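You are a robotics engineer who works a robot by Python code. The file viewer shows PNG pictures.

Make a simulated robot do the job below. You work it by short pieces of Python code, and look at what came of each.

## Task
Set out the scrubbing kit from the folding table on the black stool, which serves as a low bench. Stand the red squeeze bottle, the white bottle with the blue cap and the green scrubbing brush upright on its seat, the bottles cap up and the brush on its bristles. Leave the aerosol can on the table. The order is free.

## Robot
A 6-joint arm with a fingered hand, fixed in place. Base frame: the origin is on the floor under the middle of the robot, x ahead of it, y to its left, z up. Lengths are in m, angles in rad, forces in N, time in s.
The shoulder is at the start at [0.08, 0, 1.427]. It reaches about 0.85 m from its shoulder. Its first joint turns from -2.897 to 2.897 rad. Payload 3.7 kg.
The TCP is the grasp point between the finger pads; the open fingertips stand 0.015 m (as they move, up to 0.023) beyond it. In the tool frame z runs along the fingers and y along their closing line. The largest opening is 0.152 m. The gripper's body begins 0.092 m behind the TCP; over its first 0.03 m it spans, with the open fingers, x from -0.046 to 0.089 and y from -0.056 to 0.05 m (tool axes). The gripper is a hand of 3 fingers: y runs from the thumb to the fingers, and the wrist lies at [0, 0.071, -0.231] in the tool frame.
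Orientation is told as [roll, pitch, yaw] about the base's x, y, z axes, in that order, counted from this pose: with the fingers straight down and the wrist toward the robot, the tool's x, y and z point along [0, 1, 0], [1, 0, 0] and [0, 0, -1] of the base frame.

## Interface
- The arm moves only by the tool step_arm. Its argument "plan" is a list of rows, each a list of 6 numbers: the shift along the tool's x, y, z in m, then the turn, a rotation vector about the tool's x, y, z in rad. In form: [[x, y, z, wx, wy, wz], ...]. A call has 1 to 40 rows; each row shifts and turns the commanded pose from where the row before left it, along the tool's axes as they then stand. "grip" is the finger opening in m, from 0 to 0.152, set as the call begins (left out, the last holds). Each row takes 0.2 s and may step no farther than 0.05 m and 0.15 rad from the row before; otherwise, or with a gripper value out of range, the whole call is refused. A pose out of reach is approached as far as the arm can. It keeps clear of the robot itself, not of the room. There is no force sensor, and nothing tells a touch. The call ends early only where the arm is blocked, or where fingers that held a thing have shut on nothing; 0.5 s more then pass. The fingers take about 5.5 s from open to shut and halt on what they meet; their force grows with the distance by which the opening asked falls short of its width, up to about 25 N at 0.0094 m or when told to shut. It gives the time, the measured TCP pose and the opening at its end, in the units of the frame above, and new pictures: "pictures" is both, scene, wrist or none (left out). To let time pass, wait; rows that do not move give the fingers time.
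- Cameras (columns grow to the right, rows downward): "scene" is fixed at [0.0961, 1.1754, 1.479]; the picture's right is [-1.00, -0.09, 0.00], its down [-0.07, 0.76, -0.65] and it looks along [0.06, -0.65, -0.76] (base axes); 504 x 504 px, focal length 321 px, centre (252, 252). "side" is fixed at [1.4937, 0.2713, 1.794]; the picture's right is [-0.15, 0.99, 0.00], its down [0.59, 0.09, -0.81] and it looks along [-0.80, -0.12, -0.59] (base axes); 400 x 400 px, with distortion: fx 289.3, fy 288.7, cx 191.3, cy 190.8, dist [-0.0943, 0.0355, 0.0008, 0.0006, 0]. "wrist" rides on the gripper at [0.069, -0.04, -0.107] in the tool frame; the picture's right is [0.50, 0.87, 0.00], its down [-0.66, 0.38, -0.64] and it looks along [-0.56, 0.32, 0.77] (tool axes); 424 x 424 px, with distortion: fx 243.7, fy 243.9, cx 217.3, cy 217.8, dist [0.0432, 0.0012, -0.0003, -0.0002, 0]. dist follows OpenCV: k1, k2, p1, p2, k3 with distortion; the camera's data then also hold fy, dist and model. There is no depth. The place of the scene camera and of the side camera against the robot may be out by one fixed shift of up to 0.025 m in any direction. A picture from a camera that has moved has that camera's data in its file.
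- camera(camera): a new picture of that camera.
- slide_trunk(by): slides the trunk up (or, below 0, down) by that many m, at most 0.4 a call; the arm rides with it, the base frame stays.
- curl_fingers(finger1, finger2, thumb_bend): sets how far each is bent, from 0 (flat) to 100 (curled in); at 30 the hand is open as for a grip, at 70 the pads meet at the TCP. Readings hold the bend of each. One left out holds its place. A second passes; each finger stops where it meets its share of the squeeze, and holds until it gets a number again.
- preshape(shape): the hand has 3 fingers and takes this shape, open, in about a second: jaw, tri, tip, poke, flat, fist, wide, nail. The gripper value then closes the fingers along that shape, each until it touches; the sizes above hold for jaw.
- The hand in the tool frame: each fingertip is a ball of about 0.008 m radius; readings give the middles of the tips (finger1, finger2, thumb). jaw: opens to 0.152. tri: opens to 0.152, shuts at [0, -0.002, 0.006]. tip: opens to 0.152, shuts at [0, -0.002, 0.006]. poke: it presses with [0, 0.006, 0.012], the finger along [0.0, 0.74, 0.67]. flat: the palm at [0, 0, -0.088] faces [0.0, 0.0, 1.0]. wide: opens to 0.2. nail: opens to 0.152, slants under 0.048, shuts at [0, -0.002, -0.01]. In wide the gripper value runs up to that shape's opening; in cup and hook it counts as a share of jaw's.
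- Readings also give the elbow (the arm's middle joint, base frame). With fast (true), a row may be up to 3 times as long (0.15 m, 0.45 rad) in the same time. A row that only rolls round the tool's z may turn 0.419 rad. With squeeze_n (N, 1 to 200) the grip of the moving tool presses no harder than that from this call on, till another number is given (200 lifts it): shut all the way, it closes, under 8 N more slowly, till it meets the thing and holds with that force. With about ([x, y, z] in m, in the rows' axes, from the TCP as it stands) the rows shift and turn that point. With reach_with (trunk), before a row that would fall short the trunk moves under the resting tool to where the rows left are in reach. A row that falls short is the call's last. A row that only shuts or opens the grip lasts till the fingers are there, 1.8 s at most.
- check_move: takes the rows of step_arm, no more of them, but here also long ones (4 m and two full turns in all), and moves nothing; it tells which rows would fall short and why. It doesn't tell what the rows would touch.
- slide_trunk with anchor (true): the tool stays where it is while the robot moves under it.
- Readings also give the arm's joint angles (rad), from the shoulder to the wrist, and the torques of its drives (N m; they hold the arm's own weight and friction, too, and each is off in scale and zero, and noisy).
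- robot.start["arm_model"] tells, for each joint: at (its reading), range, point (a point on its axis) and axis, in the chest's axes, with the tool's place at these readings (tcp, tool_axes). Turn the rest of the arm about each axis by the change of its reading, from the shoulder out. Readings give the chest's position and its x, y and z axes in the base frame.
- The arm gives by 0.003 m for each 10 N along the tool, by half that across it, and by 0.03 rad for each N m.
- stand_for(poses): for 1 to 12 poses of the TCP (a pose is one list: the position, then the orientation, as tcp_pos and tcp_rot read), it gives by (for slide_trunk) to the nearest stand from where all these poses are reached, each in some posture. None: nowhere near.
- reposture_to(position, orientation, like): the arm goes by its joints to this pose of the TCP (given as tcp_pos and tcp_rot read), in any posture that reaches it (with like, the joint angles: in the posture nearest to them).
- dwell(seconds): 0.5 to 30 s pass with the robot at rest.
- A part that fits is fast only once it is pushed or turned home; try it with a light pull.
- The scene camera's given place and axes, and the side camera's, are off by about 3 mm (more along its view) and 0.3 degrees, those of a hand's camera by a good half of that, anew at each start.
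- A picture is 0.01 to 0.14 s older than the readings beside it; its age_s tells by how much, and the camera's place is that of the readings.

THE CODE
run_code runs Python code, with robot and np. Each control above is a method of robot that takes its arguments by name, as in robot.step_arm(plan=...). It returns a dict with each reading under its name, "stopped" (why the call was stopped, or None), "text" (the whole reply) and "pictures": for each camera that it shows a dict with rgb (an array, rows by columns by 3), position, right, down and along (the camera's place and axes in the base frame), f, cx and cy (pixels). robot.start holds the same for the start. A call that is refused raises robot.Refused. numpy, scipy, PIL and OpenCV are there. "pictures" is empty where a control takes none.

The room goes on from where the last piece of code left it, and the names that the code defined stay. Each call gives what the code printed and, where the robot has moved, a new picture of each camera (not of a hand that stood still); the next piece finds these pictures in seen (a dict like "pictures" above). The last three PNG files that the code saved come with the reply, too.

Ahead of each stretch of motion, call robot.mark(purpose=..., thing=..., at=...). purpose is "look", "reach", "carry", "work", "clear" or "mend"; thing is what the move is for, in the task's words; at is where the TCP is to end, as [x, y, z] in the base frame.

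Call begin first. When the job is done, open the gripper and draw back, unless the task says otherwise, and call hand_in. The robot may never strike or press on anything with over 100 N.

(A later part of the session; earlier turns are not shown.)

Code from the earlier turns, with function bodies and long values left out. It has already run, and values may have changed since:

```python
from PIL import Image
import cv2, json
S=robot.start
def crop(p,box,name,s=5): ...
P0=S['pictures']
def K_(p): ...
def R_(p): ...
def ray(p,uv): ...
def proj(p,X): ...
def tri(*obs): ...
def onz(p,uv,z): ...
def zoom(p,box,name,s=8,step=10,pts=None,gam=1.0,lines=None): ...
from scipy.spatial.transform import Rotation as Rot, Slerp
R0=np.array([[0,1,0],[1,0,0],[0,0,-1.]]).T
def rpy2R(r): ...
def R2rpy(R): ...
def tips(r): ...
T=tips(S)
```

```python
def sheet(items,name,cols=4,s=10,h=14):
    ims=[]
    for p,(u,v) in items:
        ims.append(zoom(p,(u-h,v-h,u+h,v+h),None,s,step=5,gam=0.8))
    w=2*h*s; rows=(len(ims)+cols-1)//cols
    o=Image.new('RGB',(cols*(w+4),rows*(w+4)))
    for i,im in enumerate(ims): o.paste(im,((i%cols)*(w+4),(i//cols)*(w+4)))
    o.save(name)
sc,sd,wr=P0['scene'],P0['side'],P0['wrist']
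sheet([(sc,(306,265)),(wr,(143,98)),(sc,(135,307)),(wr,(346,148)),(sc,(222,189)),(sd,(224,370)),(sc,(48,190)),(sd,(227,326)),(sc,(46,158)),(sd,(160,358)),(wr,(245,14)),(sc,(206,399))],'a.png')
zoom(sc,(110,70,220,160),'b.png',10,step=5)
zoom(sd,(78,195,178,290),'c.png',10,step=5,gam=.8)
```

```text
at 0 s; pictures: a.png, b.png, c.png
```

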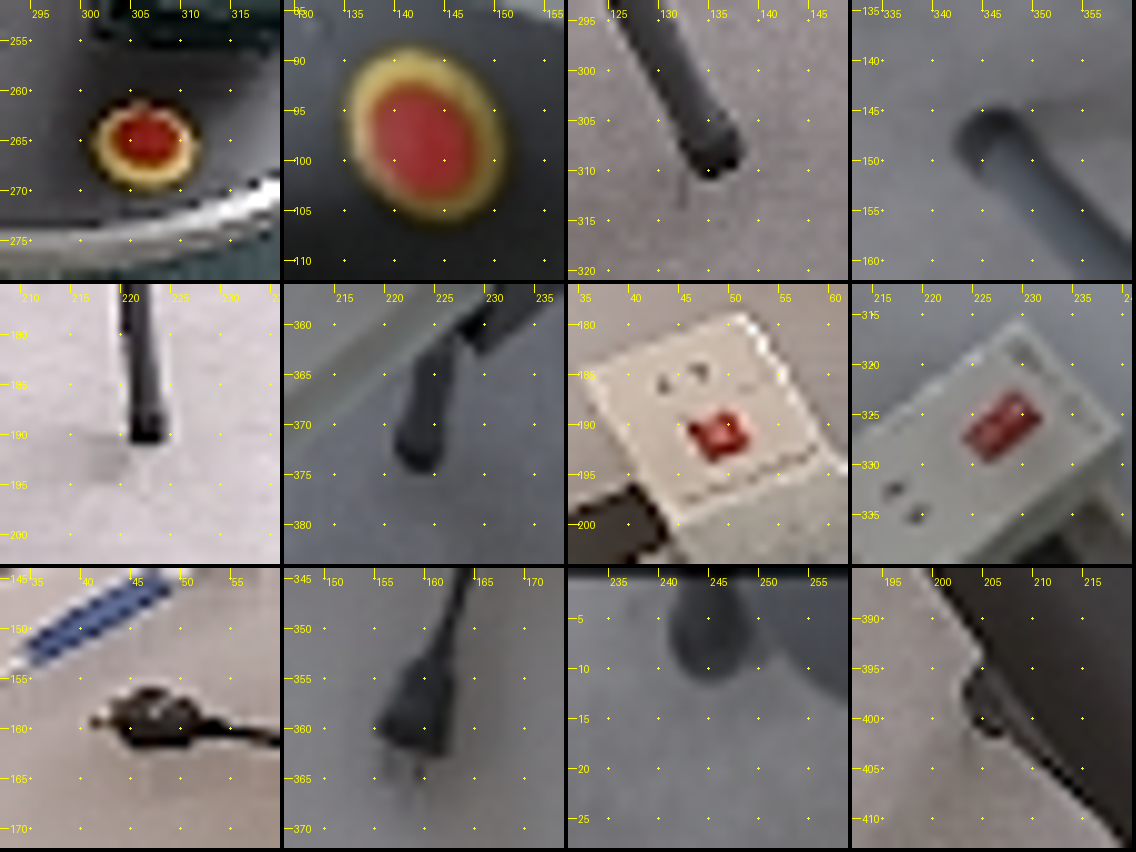

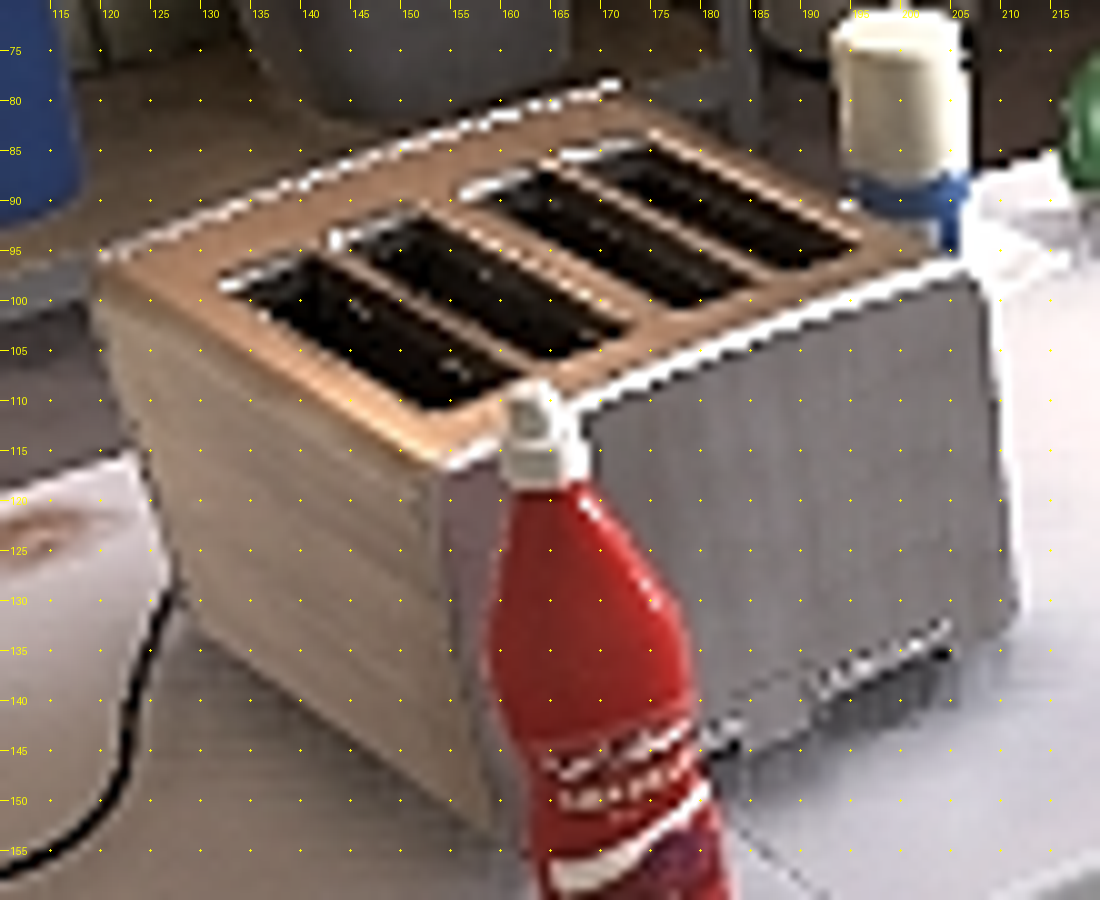

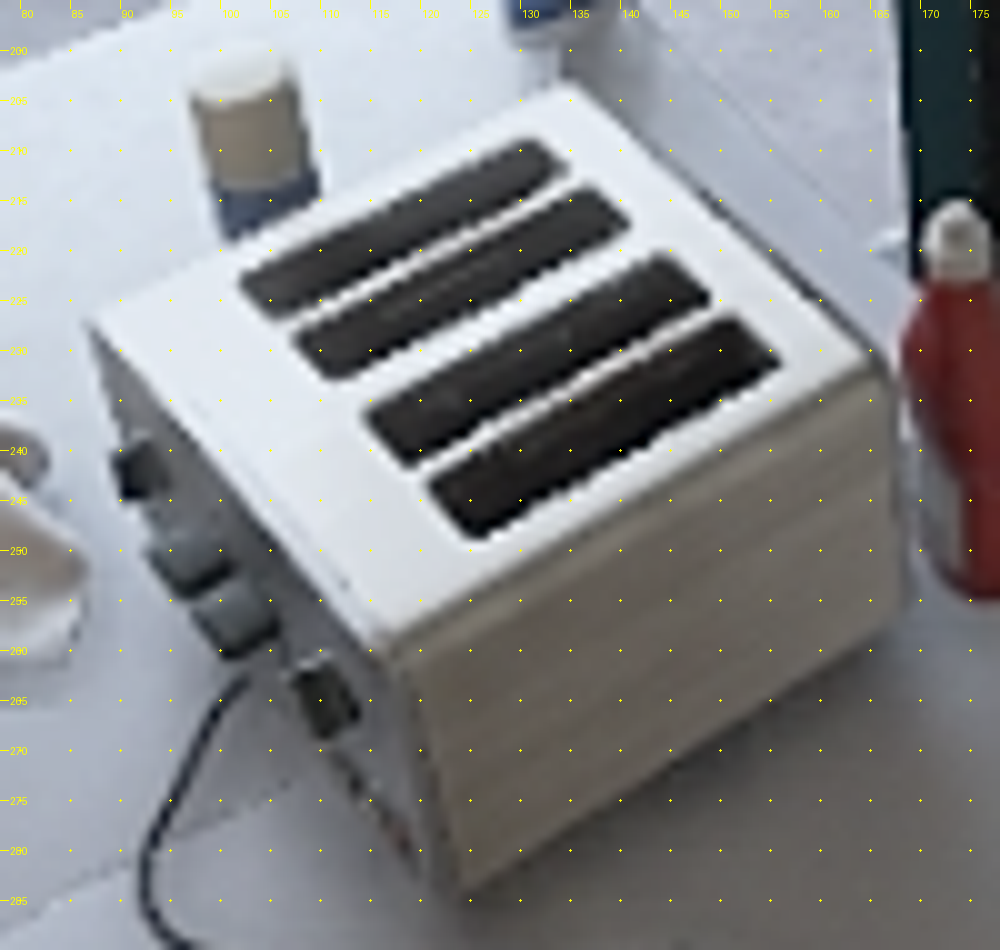

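```python
from scipy.optimize import least_squares
views={'w0':wr}
obs={ # name: {cam:uv}
 'estop':dict(sc=(306.6,265.4),sd=(209.8,233.3),w0=(143.2,97.6)),
 'tf1':dict(sc=(135.8,308.3),w0=(346,148),sd=(223.3,372.6)),
 'tf2':dict(sc=(222.7,189.4),w0=(191.7,252.8)),
 'sw':dict(sc=(49,191.2),sd=(228,326.2)),
 'h1':dict(sc=(43.5,186.2),sd=(219.3,335.2)),
 'h2':dict(sc=(47.2,184.7),sd=(217.3,332.5)),
 'sf1':dict(sc=(206,398.5),sd=(288.2,309.5)),
 'sf2':dict(sc=(252,451.8),sd=(309.8,285.7)),
 'sf3':dict(sc=(302,402.6),sd=(280,262)),
 'sf4':dict(w0=(245.1,6.8),sd=(253,278.1)),
 'sun':dict(sc=(267.6,117.7),sd=(135.1,192),w0=(130,330.8)),
 'seam':dict(sc=(199.5,165.6),w0=(266.6,281.5)),
 'sl1':dict(sc=(153,111.5),sd=(156.6,231.2)),
 'sl2':dict(sc=(131.3,98.5),sd=(125.3,249.6)),
 'sl3':dict(sc=(196.7,94.6),sd=(131.2,208.3)),
 'sl4':dict(sc=(174,83.6),sd=(101.4,222.8)),
 'rtop':dict(sc=(162.8,109),sd=(173.7,216.2)),
 'can':dict(sc=(199.5,72.8),sd=(102.2,202.2)),
 'berry':dict(sc=(177.8,155.5),w0=(293.5,306.5)),
}
known=[(T[0],dict(sc=(273.5,174.6),sd=(269,164.5))),(T[1],dict(sd=(241.6,162.3))),(T[2],dict(sc=(322.8,160.8),sd=(254.5,152.1)))]
def adj(p,dp,dr):
    q=dict(p); R=R_(p); R=(Rot.from_rotvec(dr).as_matrix()@R)
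    q['position']=np.array(p['position'])+dp; q['right'],q['down'],q['along']=R; return q
def adjw(p,x): return adj(p,R_(p).T@x[:3],x[3:6])
def cams(x):
    C=dict(sc=adj(sc,x[0:3],x[3:6]),sd=adj(sd,x[6:9],x[9:12]))
    for k,v in views.items(): C[k]=adjw(v,x[12:18])
    return C
def BA(common=True,verbose=True):
    names=list(obs); C=cams(np.zeros(18))
    X0=np.array([tri(*[(C[c],uv) for c,uv in obs[n].items()])[0] for n in names])
    def res(x):
        C=cams(x);r=[]
        for i,n in enumerate(names):
            for c,uv in obs[n].items(): r+=list((proj(C[c],x[18+3*i:21+3*i])[0]-uv)/0.5)
            if n[:2] in('sf','tf'): r.append((x[20+3*i]-0.014)/0.005)
        for X,o in known:
            for c,uv in o.items(): r+=list((proj(C[c],X)[0]-uv)/0.5)
        r+=list(x[0:3]/0.02)+list(x[6:9]/0.02)+list(x[3:6]/0.004)+list(x[9:12]/0.004)+list(x[12:15]/0.002)+list(x[15:18]/0.004)
        if common: r+=list((x[0:3]-x[6:9])/0.005)
        return np.array(r)
    s=least_squares(res,np.r_[np.zeros(18),X0.ravel()],loss='soft_l1',x_scale=0.01)
    x=s.x;C=cams(x)
    print('cost',s.cost,x[:18].round(4))
    X={n:x[18+3*i:21+3*i] for i,n in enumerate(names)}
    if verbose:
        for n in names: print(n,X[n].round(4),{c:(proj(C[c],X[n])[0]-uv).round(1).tolist() for c,uv in obs[n].items()})
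    return x,C,X
x,C,X=BA(False)
x,C,X=BA(True)
```

```text
cost 5.2938249894993294 [-0.0062  0.0078  0.0026 -0.0015  0.003   0.0009 -0.0216  0.0148 -0.0013
  0.0008 -0.0029 -0.0004 -0.0002 -0.0001  0.     -0.0006  0.0014  0.0003]
estop [-0.0788  0.1948  0.255 ] {'sc': [-0.1, 0.0], 'sd': [-0.1, -0.0], 'w0': [-0.1, -0.0]}
tf1 [0.7851 0.3703 0.011 ] {'sc': [-0.3, -0.2], 'w0': [-0.1, -0.0], 'sd': [0.1, -0.2]}
tf2 [ 0.4806 -0.6441  0.0142] {'sc': [0.0, 0.2], 'w0': [-0.0, 0.2]}
sw [0.9037 0.3412 0.7511] {'sc': [-0.0, 0.1], 'sd': [-0.1, -0.0]}
h1 [0.9418 0.3117 0.748 ] {'sc': [-0.0, 0.0], 'sd': [-0.0, -0.0]}
h2 [0.9324 0.3032 0.7483] {'sc': [-0.1, 0.1], 'sd': [-0.1, -0.1]}
sf1 [0.3305 0.7792 0.015 ] {'sc': [0.2, -0.1], 'sd': [0.2, 0.2]}
sf2 [0.1138 0.9575 0.0145] {'sc': [0.1, -0.0], 'sd': [0.1, 0.1]}
sf3 [-0.0822  0.757   0.0151] {'sc': [0.0, 0.0], 'sd': [-0.1, 0.1]}
sf4 [0.0999 0.5436 0.0143] {'w0': [0.0, -0.0], 'sd': [-0.1, 0.0]}
sun [ 0.1568 -0.2493  0.7644] {'sc': [-0.0, -0.3], 'sd': [0.0, -0.0], 'w0': [0.0, -0.2]}
seam [0.4134 0.0817 0.7101] {'sc': [0.1, 0.7], 'w0': [0.0, 0.3]}
sl1 [5.894e-01 8.000e-04 8.936e-01] {'sc': [0.1, -0.2], 'sd': [0.1, 0.3]}
sl2 [ 0.7128 -0.1023  0.8924] {'sc': [0.0, -0.1], 'sd': [0.0, 0.1]}
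sl3 [ 0.4522 -0.1611  0.8929] {'sc': [-0.0, 0.0], 'sd': [-0.0, -0.0]}
sl4 [ 0.575  -0.2641  0.8925] {'sc': [0.1, -0.2], 'sd': [0.1, 0.3]}
rtop [0.524  0.0653 0.9355] {'sc': [-0.0, 0.1], 'sd': [-0.1, -0.1]}
can [ 0.4651 -0.3     0.9256] {'sc': [-0.1, 0.2], 'sd': [-0.1, -0.3]}
berry [0.4988 0.0757 0.7528] {'sc': [-0.0, -0.2], 'w0': [0.0, -0.1]}
cost 6.358823144452176 [-0.0084  0.0107  0.0039 -0.0023  0.0058  0.0005 -0.0113  0.0118  0.0024
 -0.0004 -0.0041  0.0001  0.0001  0.0001 -0.0002  0.0006 -0.0002 -0.0002]
estop [-0.0769  0.1942  0.2539] {'sc': [-0.1, -0.1], 'sd': [-0.0, 0.0], 'w0': [-0.1, -0.1]}
tf1 [0.7903 0.3701 0.0092] {'sc': [-0.3, -0.2], 'w0': [-0.1, -0.0], 'sd': [0.2, -0.2]}
tf2 [ 0.4851 -0.646   0.0139] {'sc': [0.1, 0.2], 'w0': [0.1, 0.2]}
sw [0.9096 0.3398 0.7504] {'sc': [-0.1, 0.1], 'sd': [-0.1, -0.1]}
h1 [0.9481 0.3102 0.7473] {'sc': [-0.0, 0.0], 'sd': [-0.0, -0.0]}
h2 [0.9386 0.3016 0.7477] {'sc': [-0.1, 0.1], 'sd': [-0.1, -0.1]}
sf1 [0.3334 0.7806 0.0139] {'sc': [0.1, -0.1], 'sd': [0.2, 0.1]}
sf2 [0.1159 0.9593 0.0138] {'sc': [0.0, -0.0], 'sd': [0.0, 0.0]}
sf3 [-0.0802  0.7584  0.0149] {'sc': [-0.0, 0.1], 'sd': [-0.1, 0.0]}
sf4 [0.1024 0.5436 0.0137] {'w0': [0.1, -0.0], 'sd': [-0.2, -0.1]}
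sun [ 0.1588 -0.2529  0.7637] {'sc': [0.0, -0.3], 'sd': [0.0, 0.1], 'w0': [0.0, -0.1]}
seam [0.416  0.0805 0.71  ] {'sc': [0.1, 0.7], 'w0': [0.0, 0.3]}
sl1 [ 0.5934 -0.0023  0.8935] {'sc': [0.1, -0.2], 'sd': [0.1, 0.2]}
sl2 [ 0.7177 -0.106   0.8925] {'sc': [0.0, -0.0], 'sd': [0.0, 0.0]}
sl3 [ 0.4555 -0.165   0.8928] {'sc': [-0.0, 0.0], 'sd': [-0.0, -0.0]}
sl4 [ 0.5792 -0.2684  0.8926] {'sc': [0.1, -0.2], 'sd': [0.1, 0.2]}
rtop [0.5274 0.0624 0.9354] {'sc': [-0.1, 0.1], 'sd': [-0.1, -0.1]}
can [ 0.4686 -0.3046  0.9258] {'sc': [-0.1, 0.2], 'sd': [-0.1, -0.3]}
berry [0.5017 0.0744 0.7529] {'sc': [-0.0, -0.2], 'w0': [0.0, -0.1]}
at 0 s; pictures: none, as the robot has not moved
```

```python
SC,SD,W0=C['sc'],C['sd'],C['w0']; xcal=x[:18].copy()
# stool silhouettes
def contour(p,box,thr,seed,k):
    g=cv2.cvtColor(p['rgb'],cv2.COLOR_RGB2GRAY)[box[1]:box[3],box[0]:box[2]]
    g=cv2.resize(g,None,fx=4,fy=4,interpolation=cv2.INTER_CUBIC)
    m=(g<thr).astype(np.uint8); m=cv2.morphologyEx(m,cv2.MORPH_OPEN,cv2.getStructuringElement(cv2.MORPH_ELLIPSE,(k,k)))
    cs,_=cv2.findContours(m,cv2.RETR_EXTERNAL,cv2.CHAIN_APPROX_NONE); c=max(cs,key=cv2.contourArea)[:,0,:]
    return (c+0.5)/4+box[:2]
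print(sc['rgb'][320,260],sc['rgb'][315,230],sd['rgb'][240,290],sd['rgb'][240,250])
c1=contour(sc,(170,299,340,470),72,None,41); c2=contour(sd,(235,205,345,325),62,None,29)
def seatpts(q):
    cx,cy,yaw,a,b,r,zt,th,e=q
    P=[]
    for ph in np.linspace(0,np.pi/2,6):
        for (ins,z) in ((e*(1-np.cos(ph)),zt-e+e*np.sin(ph)),(0.004*(1-np.cos(ph)),zt-th+0.004-0.004*np.sin(ph))):
            for k,(sx,sy) in enumerate([(1,1),(-1,1),(-1,-1),(1,-1)]):
                for t in np.linspace(0,np.pi/2,8)+k*np.pi/2:
                    P.append([sx*(a-r)+(r-ins)*np.cos(t),sy*(b-r)+(r-ins)*np.sin(t),z])
    P=np.array(P)@Rot.from_euler('z',yaw).as_matrix().T; return P+[cx,cy,0]
def hull(p,P):
    q=proj(p,P); from scipy.spatial import ConvexHull; return ConvexHull(q)
def rs(q):
    P=seatpts(q);r=[]
    for p,c in((SC,c1[::8]),(SD,c2[::4]),(W0,np.array([[251,5],[256,11],[262,14],[268,15],[275,14],[290,8.3],[305,2.3]]))):
        H=hull(p,P).equations; r+=list((c@H[:,:2].T+H[:,2]).max(1))
    return np.array(r)
s=least_squares(rs,[0.12,0.76,0.8,0.18,0.15,0.04,0.46,0.035,0.02],loss='cauchy',f_scale=0.4,x_scale=0.01);seat=s.x;print(seat.round(4),np.median(abs(s.fun)))
P=seatpts(seat)
zoom(SC,(170,280,340,470),'a.png',6,gam=0.5,pts=P[320:352]);zoom(SD,(235,205,345,325),'b.png',9,gam=0.5,pts=P[320:352])
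print('brush',tri((SC,(219.5,76.5)),(SD,(52.8,212))),tri((SC,(238,75.3)),(SD,(56.5,202.5))))
print('wcap',[onz(SD,(130,167.5),z) for z in (0.9,0.92,0.94)])
```

```text
[58 56 58] [64 57 53] [32 35 39] [117 122 135]
[0.1182 0.762  0.7954 0.1907 0.1594 0.0457 0.4552 0.0357 0.0235] 0.25450380345554713
brush (array([ 0.442 , -0.6265,  0.7933]), [0.0019, 0.0019]) (array([ 0.3484, -0.6606,  0.7858]), [0.0022, 0.0022])
wcap [array([ 0.1032, -0.2863,  0.9   ]), array([ 0.1339, -0.2736,  0.92  ]), array([ 0.1647, -0.2609,  0.94  ])]
at 0 s; pictures: a.png, b.png
```

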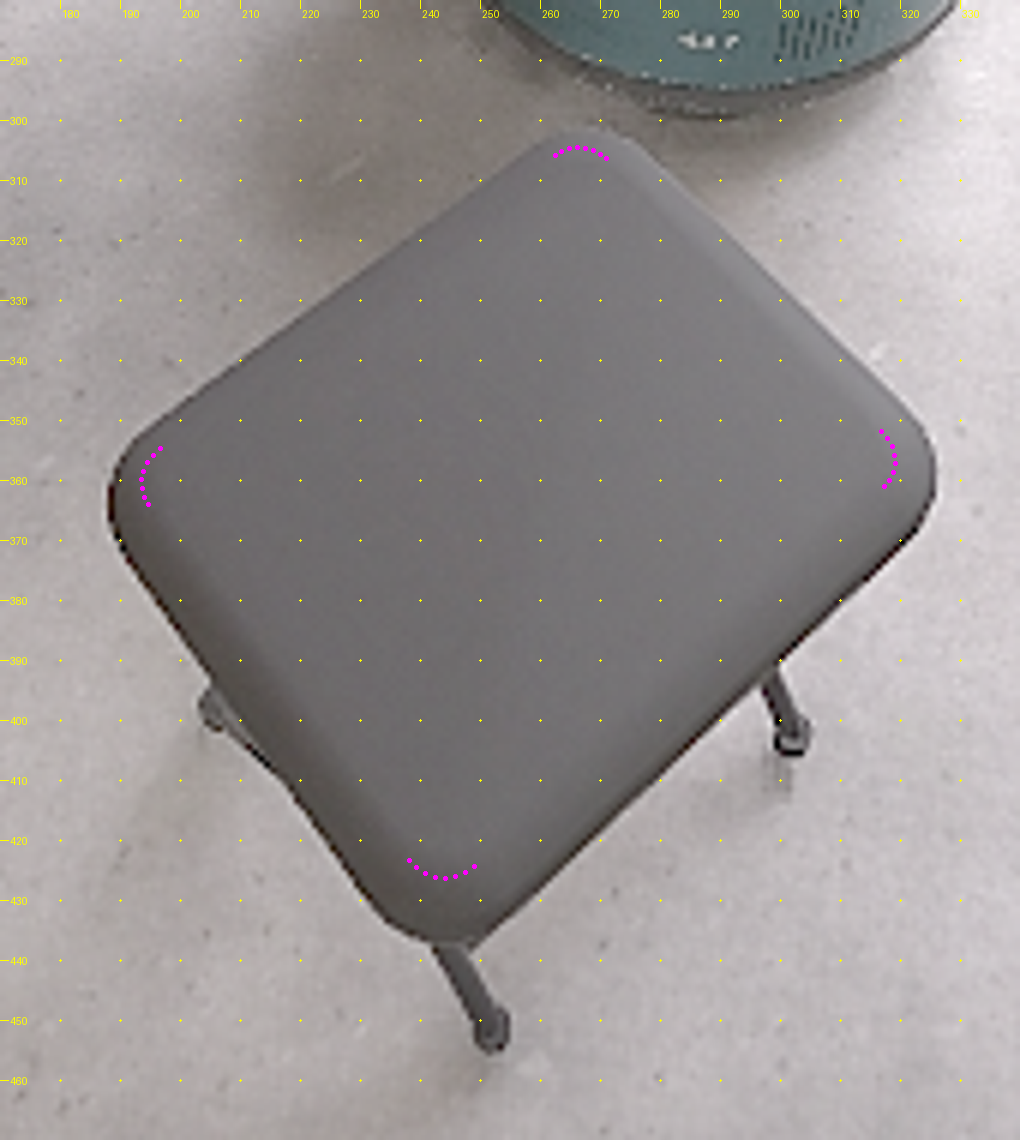

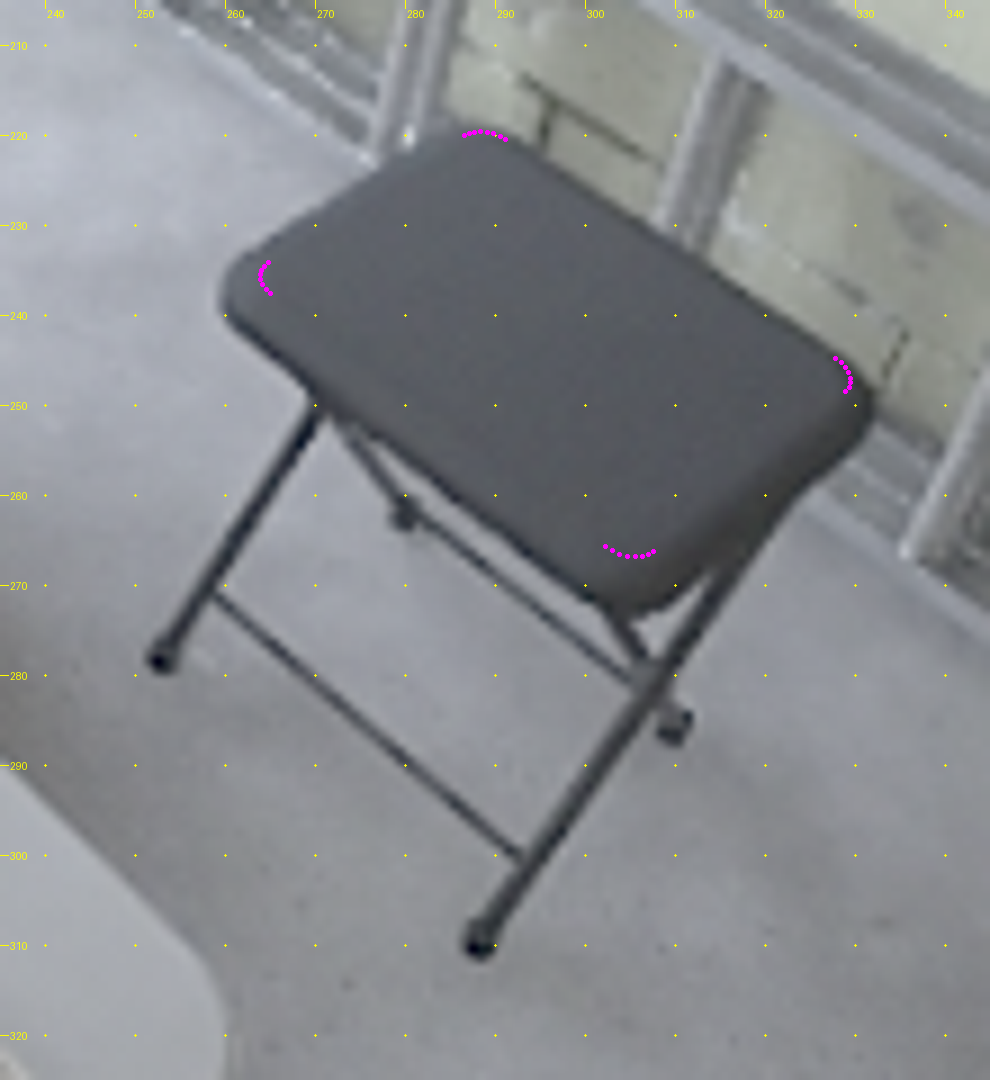

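```python
def avgpic(cam,n=6):
    L=[robot.camera(camera=cam)['pictures'][cam] for _ in range(n)]
    p=dict(L[-1]); p['f32']=np.mean([l['rgb'] for l in L],0); p['rgb']=p['f32'].round().astype(np.uint8); return p
def cal(p,cam):
    if cam=='scene': return adj(p,xcal[0:3],xcal[3:6])
    if cam=='side': return adj(p,xcal[6:9],xcal[9:12])
    return adjw(p,xcal[12:18])
def ortho(p,z,x0,x1,y0,y1,res=0.001,key='rgb'):
    xs=np.arange(x0,x1,res);ys=np.arange(y1,y0,-res);G=np.stack(np.meshgrid(xs,ys),-1)
    q=proj(p,np.c_[G.reshape(-1,2),np.full(G.shape[0]*G.shape[1],z)]).reshape(G.shape).astype(np.float32)-0.5
    return cv2.remap(p[key].astype(np.float32),q[...,0],q[...,1],cv2.INTER_CUBIC)
o=ortho(SC,0.455,-0.15,0.39,0.49,1.03,0.001).mean(2)
o=cv2.GaussianBlur(o,(0,0),2.5)
im=cv2.applyColorMap(np.clip((o-25)*255/50,0,255).astype(np.uint8),cv2.COLORMAP_TURBO)[...,::-1]
Image.fromarray(im).resize((1080,1080)).save('a.png')
# white bottle label corners
print('lab bl',tri((SC,(275,126)),(SD,(140,195)),(W0,(123.8,314.8))))
print('lab tr',tri((SC,(276,102)),(SD,(138,178.5)),(W0,(110.3,356.3))))
print('lab tl',tri((SC,(265,98)),(SD,(126.8,182)),(W0,(125.3,364.5))))
print('lab br',tri((SC,(264,122)),(SD,(129,198)),(W0,(136,323.3))))
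for n,a,b in[('t1',(153.5,117),(165.5,231)),('t2',(207,96),(134.5,202.8)),('t3',(119.5,96),(116.5,260)),('t4',(172,78),(86.5,226.5))]: print(n,tri((SC,a),(SD,b)))
```

```text
lab bl (array([ 0.126 , -0.2389,  0.727 ]), [0.005, 0.0072, 0.0029])
lab tr (array([ 0.1247, -0.2371,  0.8423]), [0.0013, 0.0012, 0.0008])
lab tl (array([ 0.1755, -0.2875,  0.8394]), [0.003, 0.0051, 0.0029])
lab br (array([ 0.1763, -0.2895,  0.7234]), [0.0016, 0.0037, 0.0021])
t1 (array([0.5814, 0.0347, 0.8898]), [0.0003, 0.0003])
t2 (array([ 0.4108, -0.162 ,  0.891 ]), [0.0009, 0.0009])
t3 (array([ 0.7755, -0.124 ,  0.892 ]), [0.0007, 0.0007])
t4 (array([ 0.6069, -0.3318,  0.8889]), [0.0015, 0.0015])
at 0 s; pictures: a.png
```

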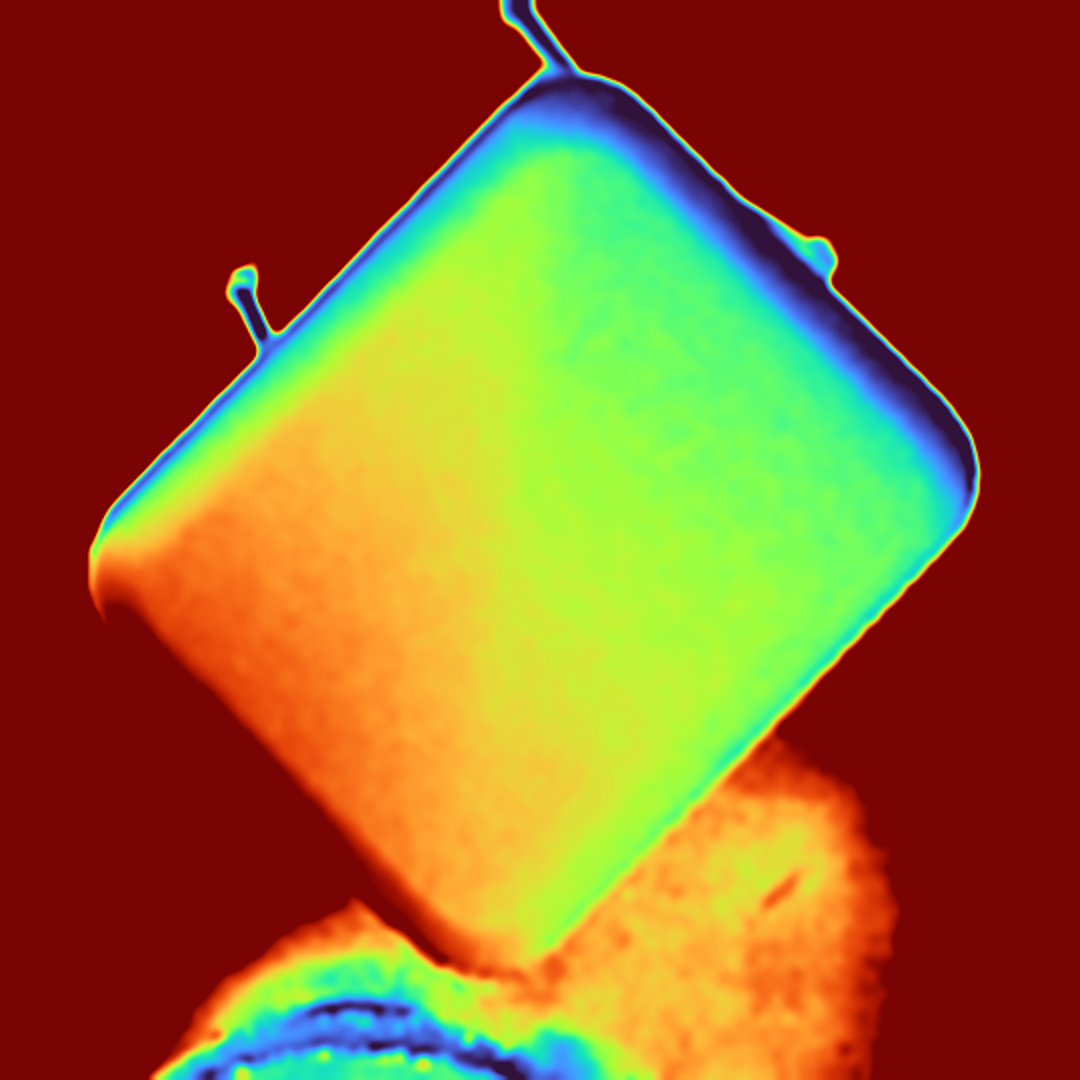

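```python
AM=S['arm_model']; q0=np.array(AM['at']); PT=np.array(AM['point']); AX=np.array(AM['axis']); RG=np.array(AM['range'])
TA=np.array(AM['tool_axes']).T; u_,_,v_=np.linalg.svd(TA); TA=u_@v_
JI=[0,1,3,4,5,6]
def rod(a,t):
    a=a/np.linalg.norm(a);Kx=np.array([[0,-a[2],a[1]],[a[2],0,-a[0]],[-a[1],a[0],0]]);return np.eye(3)+np.sin(t)*Kx+(1-np.cos(t))*Kx@Kx
def fk(q,h):
    R=np.eye(3);t=np.array([0,0,h],float);ps=[];ax=[]
    for j in JI:
        ps.append(R@PT[j]+t);ax.append(R@AX[j])
        Rj=rod(AX[j],q[j]-q0[j]); t=t+R@(PT[j]-Rj@PT[j]); R=R@Rj
    return R@AM['tcp']+t,R@TA,np.array(ps),np.array(ax)
def ik(p,R,h,q,it=60,clip=True):
    q=np.array(q,float)
    for _ in range(it):
        P,Rr,ps,ax=fk(q,h); e=np.r_[p-P,0.3*Rot.from_matrix(R@Rr.T).as_rotvec()]
        if np.linalg.norm(e)<2e-4: break
        J=np.vstack([np.cross(ax,P-ps).T,0.3*ax.T]); d=J.T@np.linalg.solve(J@J.T+1e-5*np.eye(6),e)
        d*=min(1,0.3/abs(d).max()); q[JI]+=d
        if clip: q=np.clip(q,RG[:,0],RG[:,1])
    return q,np.linalg.norm(e)
def ikall(p,R,h):
    w=p+R@[0,0.071,-0.231]; az=-np.arctan2(w[1],w[0]-0.08); out=[]
    for q5 in(-2,0,2):
      for q6 in (-1,0.6):
        for q7 in(-2,0,2):
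            q,e=ik(p,R,h,[az,0.6,0,1.2,q5,q6,q7],40)
            if e<1e-3 and not any(abs(q-o).max()<0.05 for o in out): out.append(q)
    return out
def Rside(az,tilt,sgn):
    # fingers point along azimuth az, tilted from straight down; tool y horizontal, sgn=+1: to the left of az
    z=np.array([np.cos(az)*np.sin(tilt),np.sin(az)*np.sin(tilt),-np.cos(tilt)]); y=sgn*np.array([-np.sin(az),np.cos(az),0]); return np.c_[np.cross(y,z),y,z]
def Rtop(az,tilt):
    # thumb on the side az, fingers leaning toward az
    z=np.array([np.cos(az)*np.sin(tilt),np.sin(az)*np.sin(tilt),-np.cos(tilt)]); x=np.array([np.sin(az),-np.cos(az),0]); return np.c_[x,np.cross(z,x),z]
np.set_printoptions(suppress=True,precision=3,linewidth=160)
D=np.radians
def show(n,p,R,h):
    for q in ikall(np.array(p),R,h):
        ps=fk(q,h)[2]; print(n,h,q,'elb',ps[2],'wr',ps[4])
for az in(-45,135):
  for tl in(35,50):
    for sg in(1,-1):
      for h in(1.427,1.3):
        show(f'white az{az} t{tl} s{sg}',[0.144,-0.27,0.83],Rside(D(az),D(tl),sg),h)
for az,sg in((45,1),(70,1),(110,1),(70,-1)):
  for tl in(35,50): show(f'wplace {az} {tl} {sg}',[0.06,0.77,0.57],Rside(D(az),D(tl),sg),0.85)
for tl in (20,30): 
  for h in(1.05,1.15): show(f'brush {tl}',[0.395,-0.645,0.785],Rtop(D(-70),D(tl)),h)
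for h in(1.2,1.3): show('red',[0.527,0.062,0.91],Rtop(D(8),0),h)
```

```text
white az-45 t35 s1 1.427 [ 1.41  -0.463  0.     1.831 -0.515 -0.566 -1.645] elb [0.061 0.119 1.106] wr [ 0.1   -0.127  1.019]
white az-45 t35 s1 1.427 [ 1.41  -0.463  0.     1.831  2.626  0.566  1.497] elb [0.061 0.119 1.106] wr [ 0.1   -0.127  1.019]
white az-45 t35 s1 1.3 [ 1.41  -0.503  0.     2.339 -0.32  -0.998 -1.913] elb [0.059 0.132 0.984] wr [ 0.1   -0.127  1.019]
white az-45 t35 s-1 1.427 [ 1.909 -0.149  0.     1.602  0.789 -1.89   0.304] elb [0.085 0.015 1.084] wr [ 0.001 -0.226  1.019]
white az-45 t50 s1 1.427 [ 1.686 -0.5    0.     1.678  0.455 -0.137 -2.551] elb [0.095 0.132 1.111] wr [ 0.069 -0.095  0.978]
white az-45 t50 s1 1.427 [ 1.685 -0.5    0.     1.678 -2.685  0.137  0.589] elb [0.095 0.132 1.111] wr [ 0.069 -0.095  0.978]
white az-45 t50 s1 1.3 [ 1.686 -0.612  0.     2.231  0.112 -0.567 -2.195] elb [0.099 0.166 1.001] wr [ 0.069 -0.095  0.978]
white az-45 t50 s-1 1.427 [ 2.088 -0.154  0.     1.443  0.885 -1.886 -0.051] elb [0.089 0.015 1.084] wr [-0.031 -0.195  0.978]
white az135 t35 s-1 1.427 [ 0.986  0.278  0.     1.079 -0.814 -1.735 -1.978] elb [ 0.15  -0.107  1.109] wr [ 0.287 -0.314  1.019]
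wplace 110 50 1 0.85 [-1.616  1.072  0.     0.633 -0.639 -0.824 -1.32 ] elb [0.066 0.316 0.718] wr [0.054 0.58  0.718]
wplace 110 50 1 0.85 [-1.616  1.072  0.     0.634  2.503  0.824  1.822] elb [0.066 0.316 0.718] wr [0.054 0.58  0.718]
wplace 70 50 -1 0.85 [-1.595  1.069  0.     0.641  0.573 -0.788  1.4  ] elb [0.072 0.316 0.717] wr [0.066 0.58  0.718]
wplace 70 50 -1 0.85 [-1.595  1.069  0.     0.639 -2.568  0.787 -1.742] elb [0.072 0.316 0.717] wr [0.066 0.58  0.718]
brush 20 1.05 [ 1.09   1.07   0.     0.864 -0.147 -0.897 -2.983] elb [ 0.226 -0.281  0.917] wr [ 0.345 -0.508  0.978]
brush 20 1.15 [ 1.09   1.031  0.     0.571 -0.214 -0.568 -2.894] elb [ 0.224 -0.276  1.005] wr [ 0.345 -0.508  0.978]
brush 30 1.05 [ 1.082  0.911  0.     1.105 -0.183 -0.805 -2.966] elb [ 0.217 -0.257  0.868] wr [ 0.335 -0.479  0.949]
brush 30 1.15 [ 1.082  0.844  0.     0.859 -0.276 -0.501 -2.85 ] elb [ 0.211 -0.246  0.95 ] wr [ 0.335 -0.479  0.949]
brush 30 1.15 [1.082 0.844 0.    0.858 2.862 0.5   0.292] elb [ 0.211 -0.246  0.95 ] wr [ 0.335 -0.479  0.949]
at 0 s; pictures: none, as the robot has not moved
```

```python
from scipy.interpolate import CubicSpline, BSpline
ZT=0.715
def handsph(w):
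    r=(w+0.016)/2; out=[]
    for a in D([30,150,270]):
        d=np.array([np.cos(a),np.sin(a),0]); kn=0.05+(r-0.04)*0.45
        pts=[(0.038,-0.09),(kn,-0.04),(r+0.003,-0.012),(r,0.012)]
        for (r1,z1),(r2,z2) in zip(pts[:-1],pts[1:]):
            for t in(0.33,0.66,1): out.append([*(d*(r1+(r2-r1)*t)+[0,0,z1+(z2-z1)*t]),0.011])
    for a in np.arange(8)*np.pi/4: out.append([0.032*np.cos(a),0.032*np.sin(a),-0.11,0.022])
    out+=[[0,0,-0.11,0.022],[0.069,-0.04,-0.107,0.022],[0,0.02,-0.17,0.045],[0,0.071,-0.231,0.06]]
    return np.array(out)
def sdbox(P,c,yaw,h):
    L=(P-c)@Rot.from_euler('z',yaw).as_matrix(); q=abs(L)-h
    return np.linalg.norm(np.maximum(q,0),axis=1)+np.minimum(q.max(1),0)
OB={'table':([0.416+0.76*0.31,0.08-0.65*0.31,ZT-0.025],D(49.5),[0.63,0.32,0.025]),
 'toaster':([0.594,-0.146,0.805],D(49.5),[0.135,0.135,0.09]),
 'can':([0.469,-0.305,0.82],0,[0.028,0.028,0.107]),
 'red':([0.527,0.062,0.825],D(49.5),[0.038,0.022,0.112]),
 'white':([0.144,-0.27,0.80],D(-45),[0.04,0.022,0.085]),
 'wcap':([0.144,-0.27,0.905],D(-45),[0.02,0.02,0.022]),
 'brush':([0.395,-0.645,0.755],D(20),[0.07,0.03,0.04]),
 'column':([-0.13,0,0.9],0,[0.08,0.11,0.7]),
 'seat':([0.118,0.762,0.435],0.795,[0.19,0.16,0.02])}
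def clear(qs,hs,w,held=None,skip=()):
    best={}
    H=handsph(w)
    for i,q in enumerate(qs):
        h=hs if np.isscalar(hs) else hs[i]
        p,R,ps,_=fk(q,h)
        parts={'hand':np.c_[H[:,:3]@R.T+p,H[:,3]],'arm':np.array([[*(ps[2]+(ps[4]-ps[2])*t),0.058] for t in np.linspace(0,0.8,5)]+[[*(ps[1]+(ps[2]-ps[1])*t),0.058] for t in(0.5,0.75)])}
        if held is not None: parts['held']=np.c_[held[:,:3]@R.T+p,held[:,3]]
        for pn,Sp in parts.items():
            for n,(c,y,hh) in OB.items():
                if n in skip: continue
                d=(sdbox(Sp[:,:3],np.array(c),y,np.array(hh))-Sp[:,3]).min()
                if d<best.get((pn,n),(9,))[0]: best[(pn,n)]=(round(float(d),3),i)
    return {k:v for k,v in best.items() if v[0]<0.1}
def resample(Ps,Rs,dl=0.045,da=0.135,ease=(3,3),qs=None,dq=0.2):
    seg=np.array([max(np.linalg.norm(Ps[i+1]-Ps[i])/dl,np.linalg.norm(Rot.from_matrix(Rs[i].T@Rs[i+1]).as_rotvec())/da,0 if qs is None else abs(qs[i+1]-qs[i]).max()/dq,1e-9) for i in range(len(Ps)-1)])
    s=np.r_[0,np.cumsum(seg)]; n=1
    while True:
        k=np.arange(n); v=np.minimum(1,np.minimum((k+1)/(ease[0]+0.0),(n-k)/(ease[1]+0.0)))
        if v.sum()>=s[-1]: break
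        n+=1
    t=np.minimum(np.cumsum(v)/v.sum()*s[-1],s[-1]); sl=Slerp(s,Rot.from_matrix(np.array(Rs)))
    return np.c_[[np.interp(t,s,np.array(Ps)[:,k]) for k in range(3)]].T,sl(t).as_matrix()
def torows(Ps,Rs,p,R):
    rows=[]
    for P,Q in zip(Ps,Rs):
        rows.append([float(v) for v in np.r_[R.T@(P-p),Rot.from_matrix(R.T@Q).as_rotvec()]]); p,R=P,Q
    return rows
def bez(C,n=200):
    C=np.array(C,float);k=min(3,len(C)-1);t=np.r_[[0]*k,np.linspace(0,1,len(C)-k+1),[1]*k];return BSpline(t,C,k)(np.linspace(0,1,n))
def follow(Ps,Rs,h,q):
    out=[];em=0
    for P,R in zip(Ps,Rs):
        q,e=ik(P,R,h,q);out.append(q);em=max(em,e)
    return np.array(out),em
cmd=[np.array(S['tcp_pos']),rpy2R(S['tcp_rot'])]; last=S
h=1.427
aw=D(-45);dw=np.array([np.cos(aw),np.sin(aw),0]);yw=np.array([-np.sin(aw),np.cos(aw),0])
Ppre=np.array([0.144,-0.27,0.935])-0.055*dw+0.012*yw; Rpre=Rside(aw,D(27),1)
qpre,e=ik(Ppre,Rpre,h,[1.4,-0.5,0,2.2,-0.4,-1,-1.8]);print(qpre,e)
qm=(q0+qpre)/2; qm[5]=-1.75; qn=qpre.copy(); qn[0]-=0.25; qn[1]+=0.05; qn[3]+=0.1
Q=bez([q0,qm,qn,qpre]); F=[fk(q,h) for q in Q]
Ps,Rs=resample([f[0] for f in F],[f[1] for f in F],qs=Q)
qs,em=follow(Ps,Rs,h,q0);print(len(Ps),em)
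for P,R,q in zip(Ps,Rs,qs): print(P,R[:,2],q)
print(clear(qs,h,0.152))
rows=torows(Ps,Rs,*cmd)
print(robot.check_move(plan=rows)['text'])
```

```text
[ 1.474 -0.603  0.     2.362 -0.333 -1.003 -2.017] 6.368462606423887e-05
30 5.700256603185467e-05
[0.074 0.431 0.996] [ 0.009  0.025 -1.   ] [-1.425  0.455  0.     1.603  0.772 -2.005  1.783]
[0.102 0.433 0.99 ] [ 0.029  0.072 -0.997] [-1.366  0.433  0.     1.618  0.75  -1.994  1.705]
[0.145 0.432 0.982] [ 0.069  0.14  -0.988] [-1.278  0.401  0.     1.642  0.716 -1.976  1.588]
[0.188 0.428 0.975] [ 0.118  0.201 -0.972] [-1.189  0.368  0.     1.666  0.681 -1.957  1.47 ]
[0.231 0.419 0.97 ] [ 0.175  0.256 -0.951] [-1.099  0.335  0.     1.691  0.646 -1.937  1.349]
[0.272 0.405 0.966] [ 0.238  0.302 -0.923] [-1.008  0.301  0.     1.717  0.611 -1.915  1.227]
[0.312 0.387 0.963] [ 0.306  0.339 -0.89 ] [-0.917  0.268  0.     1.743  0.575 -1.892  1.103]
[0.35  0.365 0.961] [ 0.377  0.366 -0.851] [-0.824  0.233  0.     1.769  0.538 -1.867  0.977]
[0.384 0.338 0.96 ] [ 0.449  0.383 -0.807] [-0.731  0.198  0.     1.797  0.501 -1.841  0.849]
[0.416 0.308 0.961] [ 0.52  0.39 -0.76] [-0.635  0.163  0.     1.825  0.463 -1.813  0.718]
[0.444 0.274 0.962] [ 0.588  0.388 -0.71 ] [-0.538  0.127  0.     1.853  0.424 -1.783  0.584]
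[0.467 0.237 0.964] [ 0.652  0.377 -0.658] [-0.439  0.089  0.     1.883  0.384 -1.751  0.447]
[0.485 0.197 0.967] [ 0.709  0.358 -0.607] [-0.338  0.052  0.     1.914  0.343 -1.718  0.306]
[0.498 0.155 0.97 ] [ 0.76   0.334 -0.558] [-0.235  0.013  0.     1.945  0.301 -1.682  0.162]
[0.505 0.112 0.973] [ 0.803  0.304 -0.513] [-0.128 -0.027  0.     1.978  0.257 -1.644  0.013]
[0.506 0.069 0.976] [ 0.837  0.27  -0.476] [-0.019 -0.068  0.     2.011  0.213 -1.604 -0.14 ]
[0.501 0.025 0.978] [ 0.863  0.233 -0.449] [ 0.093 -0.11   0.     2.046  0.167 -1.561 -0.297]
[ 0.489 -0.017  0.979] [ 0.88   0.193 -0.434] [ 0.207 -0.153  0.     2.081  0.121 -1.516 -0.457]
[ 0.472 -0.057  0.98 ] [ 0.889  0.15  -0.434] [ 0.323 -0.197  0.     2.117  0.074 -1.469 -0.619]
[ 0.449 -0.095  0.979] [ 0.888  0.103 -0.449] [ 0.44  -0.241  0.     2.152  0.026 -1.42  -0.783]
[ 0.421 -0.128  0.977] [ 0.876  0.051 -0.479] [ 0.558 -0.285  0.     2.187 -0.021 -1.37  -0.945]
[ 0.39  -0.157  0.974] [ 0.853 -0.005 -0.521] [ 0.672 -0.328  0.     2.221 -0.067 -1.32  -1.103]
[ 0.356 -0.182  0.97 ] [ 0.818 -0.063 -0.572] [ 0.784 -0.369  0.     2.253 -0.112 -1.271 -1.256]
[ 0.319 -0.202  0.966] [ 0.767 -0.124 -0.629] [ 0.895 -0.41   0.     2.284 -0.155 -1.222 -1.403]
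[ 0.28  -0.218  0.962] [ 0.702 -0.184 -0.688] [ 1.005 -0.45   0.     2.312 -0.196 -1.173 -1.547]
[ 0.239 -0.228  0.958] [ 0.62  -0.239 -0.747] [ 1.116 -0.49   0.     2.338 -0.237 -1.125 -1.685]
[ 0.197 -0.234  0.954] [ 0.522 -0.287 -0.803] [ 1.23  -0.529  0.     2.36  -0.276 -1.077 -1.819]
[ 0.153 -0.233  0.948] [ 0.414 -0.319 -0.852] [ 1.348 -0.568  0.     2.374 -0.311 -1.032 -1.941]
[ 0.125 -0.228  0.941] [ 0.345 -0.326 -0.88 ] [ 1.431 -0.593  0.     2.372 -0.329 -1.008 -2.004]
[ 0.114 -0.223  0.935] [ 0.321 -0.321 -0.891] [ 1.474 -0.603  0.     2.362 -0.333 -1.003 -2.017]
{('hand', 'toaster'): (-0.002, 19), ('hand', 'can'): (0.092, 21), ('hand', 'red'): (0.014, 15), ('hand', 'white'): (0.036, 25), ('hand', 'wcap'): (-0.001, 26), ('hand', 'column'): (0.063, 29), ('arm', 'column'): (0.007, 23)}
every row is in reach
fingertips at the last pose, as now bent (base frame): [[0.1, -0.149, 0.897], [0.192, -0.241, 0.963], [0.057, -0.284, 0.93]]
at 0 s; pictures: scene, wrist, side
```

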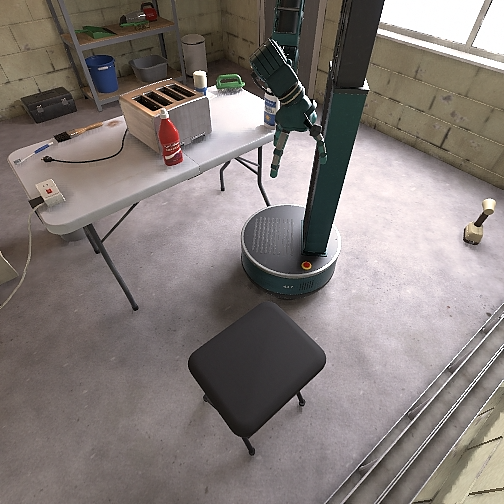

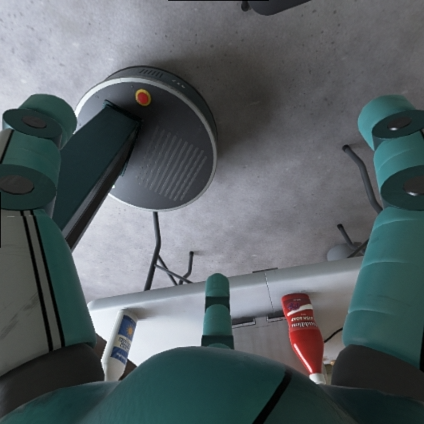

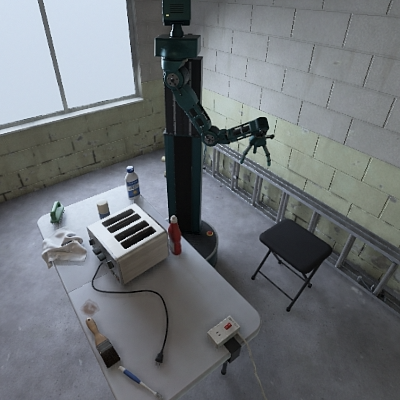

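```python
print(onz(W0,(139,121),0.255),onz(W0,(107,103),0.255),onz(SC,(303,250),0.255),onz(SD,(199,232),0.255),onz(W0,(121,174),0.255))
Ppre=np.array([0.144,-0.27,0.935])-0.06*dw+0.012*yw; Rpre=Rside(aw,D(25),1)
qpre,e=ik(Ppre,Rpre,h,qpre)
def path1(v,n=30):
    a=q0.copy();b=qpre.copy();a[JI]=v[:6];b[JI]=v[6:];return bez([q0,a,b,qpre],n)
Hs=handsph(0.152)
def cost(v):
    Q=path1(v);F=[fk(q,h) for q in Q];r=[]
    for i in range(len(Q)-1):
        r+=list((F[i+1][0]-F[i][0])*10)+list(Rot.from_matrix(F[i][1].T@F[i+1][1]).as_rotvec()*2)+list((Q[i+1]-Q[i])*0.5)
    for i,(q,f) in enumerate(zip(Q,F)):
        Pp=Hs[:,:3]@f[1].T+f[0]
        for n,m in(('toaster',0.07),('red',0.07),('wcap',0.03)):
            c,y,hh=OB[n]; r.append(60*max(0,m-(sdbox(Pp,np.array(c),y,np.array(hh))-Hs[:,3]).min()))
        r.append(20*max(0,q[3]-2.48)); r.append(20*max(0,-q[5]-max(1.9,2.011-0.02*i)))
        c,y,hh=OB['column']; r.append(60*max(0,0.08-sdbox(f[2][2:3],np.array(c),y,np.array(hh))[0]))
    return np.array(r)
s=least_squares(cost,np.r_[(q0*.66+qpre*.34)[JI],(q0*.33+qpre*.67)[JI]],max_nfev=25)
Q=path1(s.x,200); F=[fk(q,h) for q in Q]
Ps,Rs=resample([f[0] for f in F],[f[1] for f in F],qs=Q)
qs,em=follow(Ps,Rs,h,q0);print(len(Ps),em)
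for P,R,q in zip(Ps,Rs,qs): print(P,R[:,2],q)
print(clear(qs,h,0.152))
rows=torows(Ps,Rs,*cmd)
print(robot.check_move(plan=rows)['text'])
```

```text
[-0.066  0.117  0.255] [-0.171  0.12   0.255] [-0.06   0.097  0.255] [-0.078  0.113  0.255] [-0.062 -0.116  0.255]
28 0.00011628349117969505
[0.069 0.427 0.99 ] [ 0.001  0.035 -0.999] [-1.429  0.434  0.     1.611  0.777 -2.     1.755]
[0.089 0.421 0.973] [ 0.008  0.103 -0.995] [-1.379  0.374  0.     1.644  0.763 -1.981  1.624]
[0.117 0.411 0.953] [ 0.026  0.204 -0.979] [-1.303  0.286  0.     1.693  0.736 -1.956  1.426]
[0.145 0.397 0.937] [ 0.053  0.3   -0.952] [-1.224  0.203  0.     1.744  0.704 -1.933  1.229]
[0.17  0.382 0.926] [ 0.089  0.388 -0.917] [-1.144  0.123  0.     1.796  0.665 -1.914  1.032]
[0.195 0.364 0.919] [ 0.13   0.466 -0.875] [-1.061  0.049  0.     1.849  0.619 -1.898  0.834]
[0.218 0.343 0.917] [ 0.175  0.53  -0.83 ] [-0.975 -0.019  0.     1.904  0.564 -1.886  0.637]
[0.24  0.32  0.918] [ 0.222  0.579 -0.784] [-0.886 -0.081  0.     1.961  0.5   -1.879  0.439]
[0.262 0.295 0.921] [ 0.27   0.612 -0.744] [-0.791 -0.136  0.     2.019  0.425 -1.875  0.242]
[0.284 0.266 0.927] [ 0.32   0.625 -0.712] [-0.69  -0.181  0.     2.079  0.338 -1.877  0.045]
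[0.307 0.232 0.935] [ 0.373  0.617 -0.693] [-0.58  -0.217  0.     2.141  0.237 -1.882 -0.152]
[0.329 0.195 0.944] [ 0.428  0.585 -0.689] [-0.468 -0.24   0.     2.199  0.131 -1.889 -0.334]
[0.348 0.156 0.953] [ 0.48   0.533 -0.697] [-0.362 -0.251  0.     2.249  0.029 -1.897 -0.49 ]
[0.364 0.116 0.962] [ 0.529  0.466 -0.709] [-0.258 -0.255  0.     2.291 -0.067 -1.901 -0.626]
[0.376 0.074 0.971] [ 0.571  0.388 -0.723] [-0.157 -0.253  0.     2.328 -0.157 -1.902 -0.746]
[0.384 0.031 0.979] [ 0.605  0.301 -0.737] [-0.055 -0.248  0.     2.359 -0.239 -1.898 -0.854]
[ 0.386 -0.013  0.987] [ 0.628  0.208 -0.75 ] [ 0.049 -0.244  0.     2.385 -0.314 -1.887 -0.955]
[ 0.382 -0.056  0.995] [ 0.639  0.113 -0.761] [ 0.157 -0.24   0.     2.406 -0.381 -1.868 -1.051]
[ 0.372 -0.099  1.   ] [ 0.635  0.018 -0.772] [ 0.27  -0.24   0.     2.422 -0.438 -1.839 -1.144]
[ 0.355 -0.14   1.004] [ 0.617 -0.071 -0.783] [ 0.388 -0.245  0.     2.434 -0.484 -1.798 -1.236]
[ 0.331 -0.177  1.005] [ 0.585 -0.151 -0.797] [ 0.514 -0.257  0.     2.44  -0.517 -1.744 -1.33 ]
[ 0.3   -0.209  1.003] [ 0.541 -0.217 -0.813] [ 0.649 -0.279  0.     2.442 -0.535 -1.674 -1.427]
[ 0.264 -0.234  0.997] [ 0.487 -0.267 -0.832] [ 0.792 -0.312  0.     2.438 -0.538 -1.588 -1.529]
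[ 0.224 -0.249  0.986] [ 0.43  -0.297 -0.853] [ 0.945 -0.359  0.     2.429 -0.522 -1.483 -1.639]
[ 0.182 -0.252  0.972] [ 0.375 -0.309 -0.874] [ 1.107 -0.421  0.     2.415 -0.487 -1.359 -1.757]
[ 0.143 -0.242  0.954] [ 0.329 -0.306 -0.893] [ 1.278 -0.499  0.     2.396 -0.431 -1.214 -1.885]
[ 0.12  -0.228  0.941] [ 0.307 -0.301 -0.903] [ 1.398 -0.562  0.     2.381 -0.382 -1.106 -1.976]
[ 0.11  -0.219  0.935] [ 0.299 -0.299 -0.906] [ 1.46  -0.596  0.     2.372 -0.353 -1.049 -2.024]
{('hand', 'toaster'): (0.073, 17), ('hand', 'red'): (0.066, 14), ('hand', 'white'): (0.051, 25), ('hand', 'wcap'): (0.027, 24), ('hand', 'column'): (0.061, 27), ('arm', 'column'): (0.021, 23)}
every row is in reach
fingertips at the last pose, as now bent (base frame): [[0.096, -0.145, 0.898], [0.189, -0.238, 0.96], [0.053, -0.281, 0.929]]
at 0 s; pictures: scene, wrist, side
```

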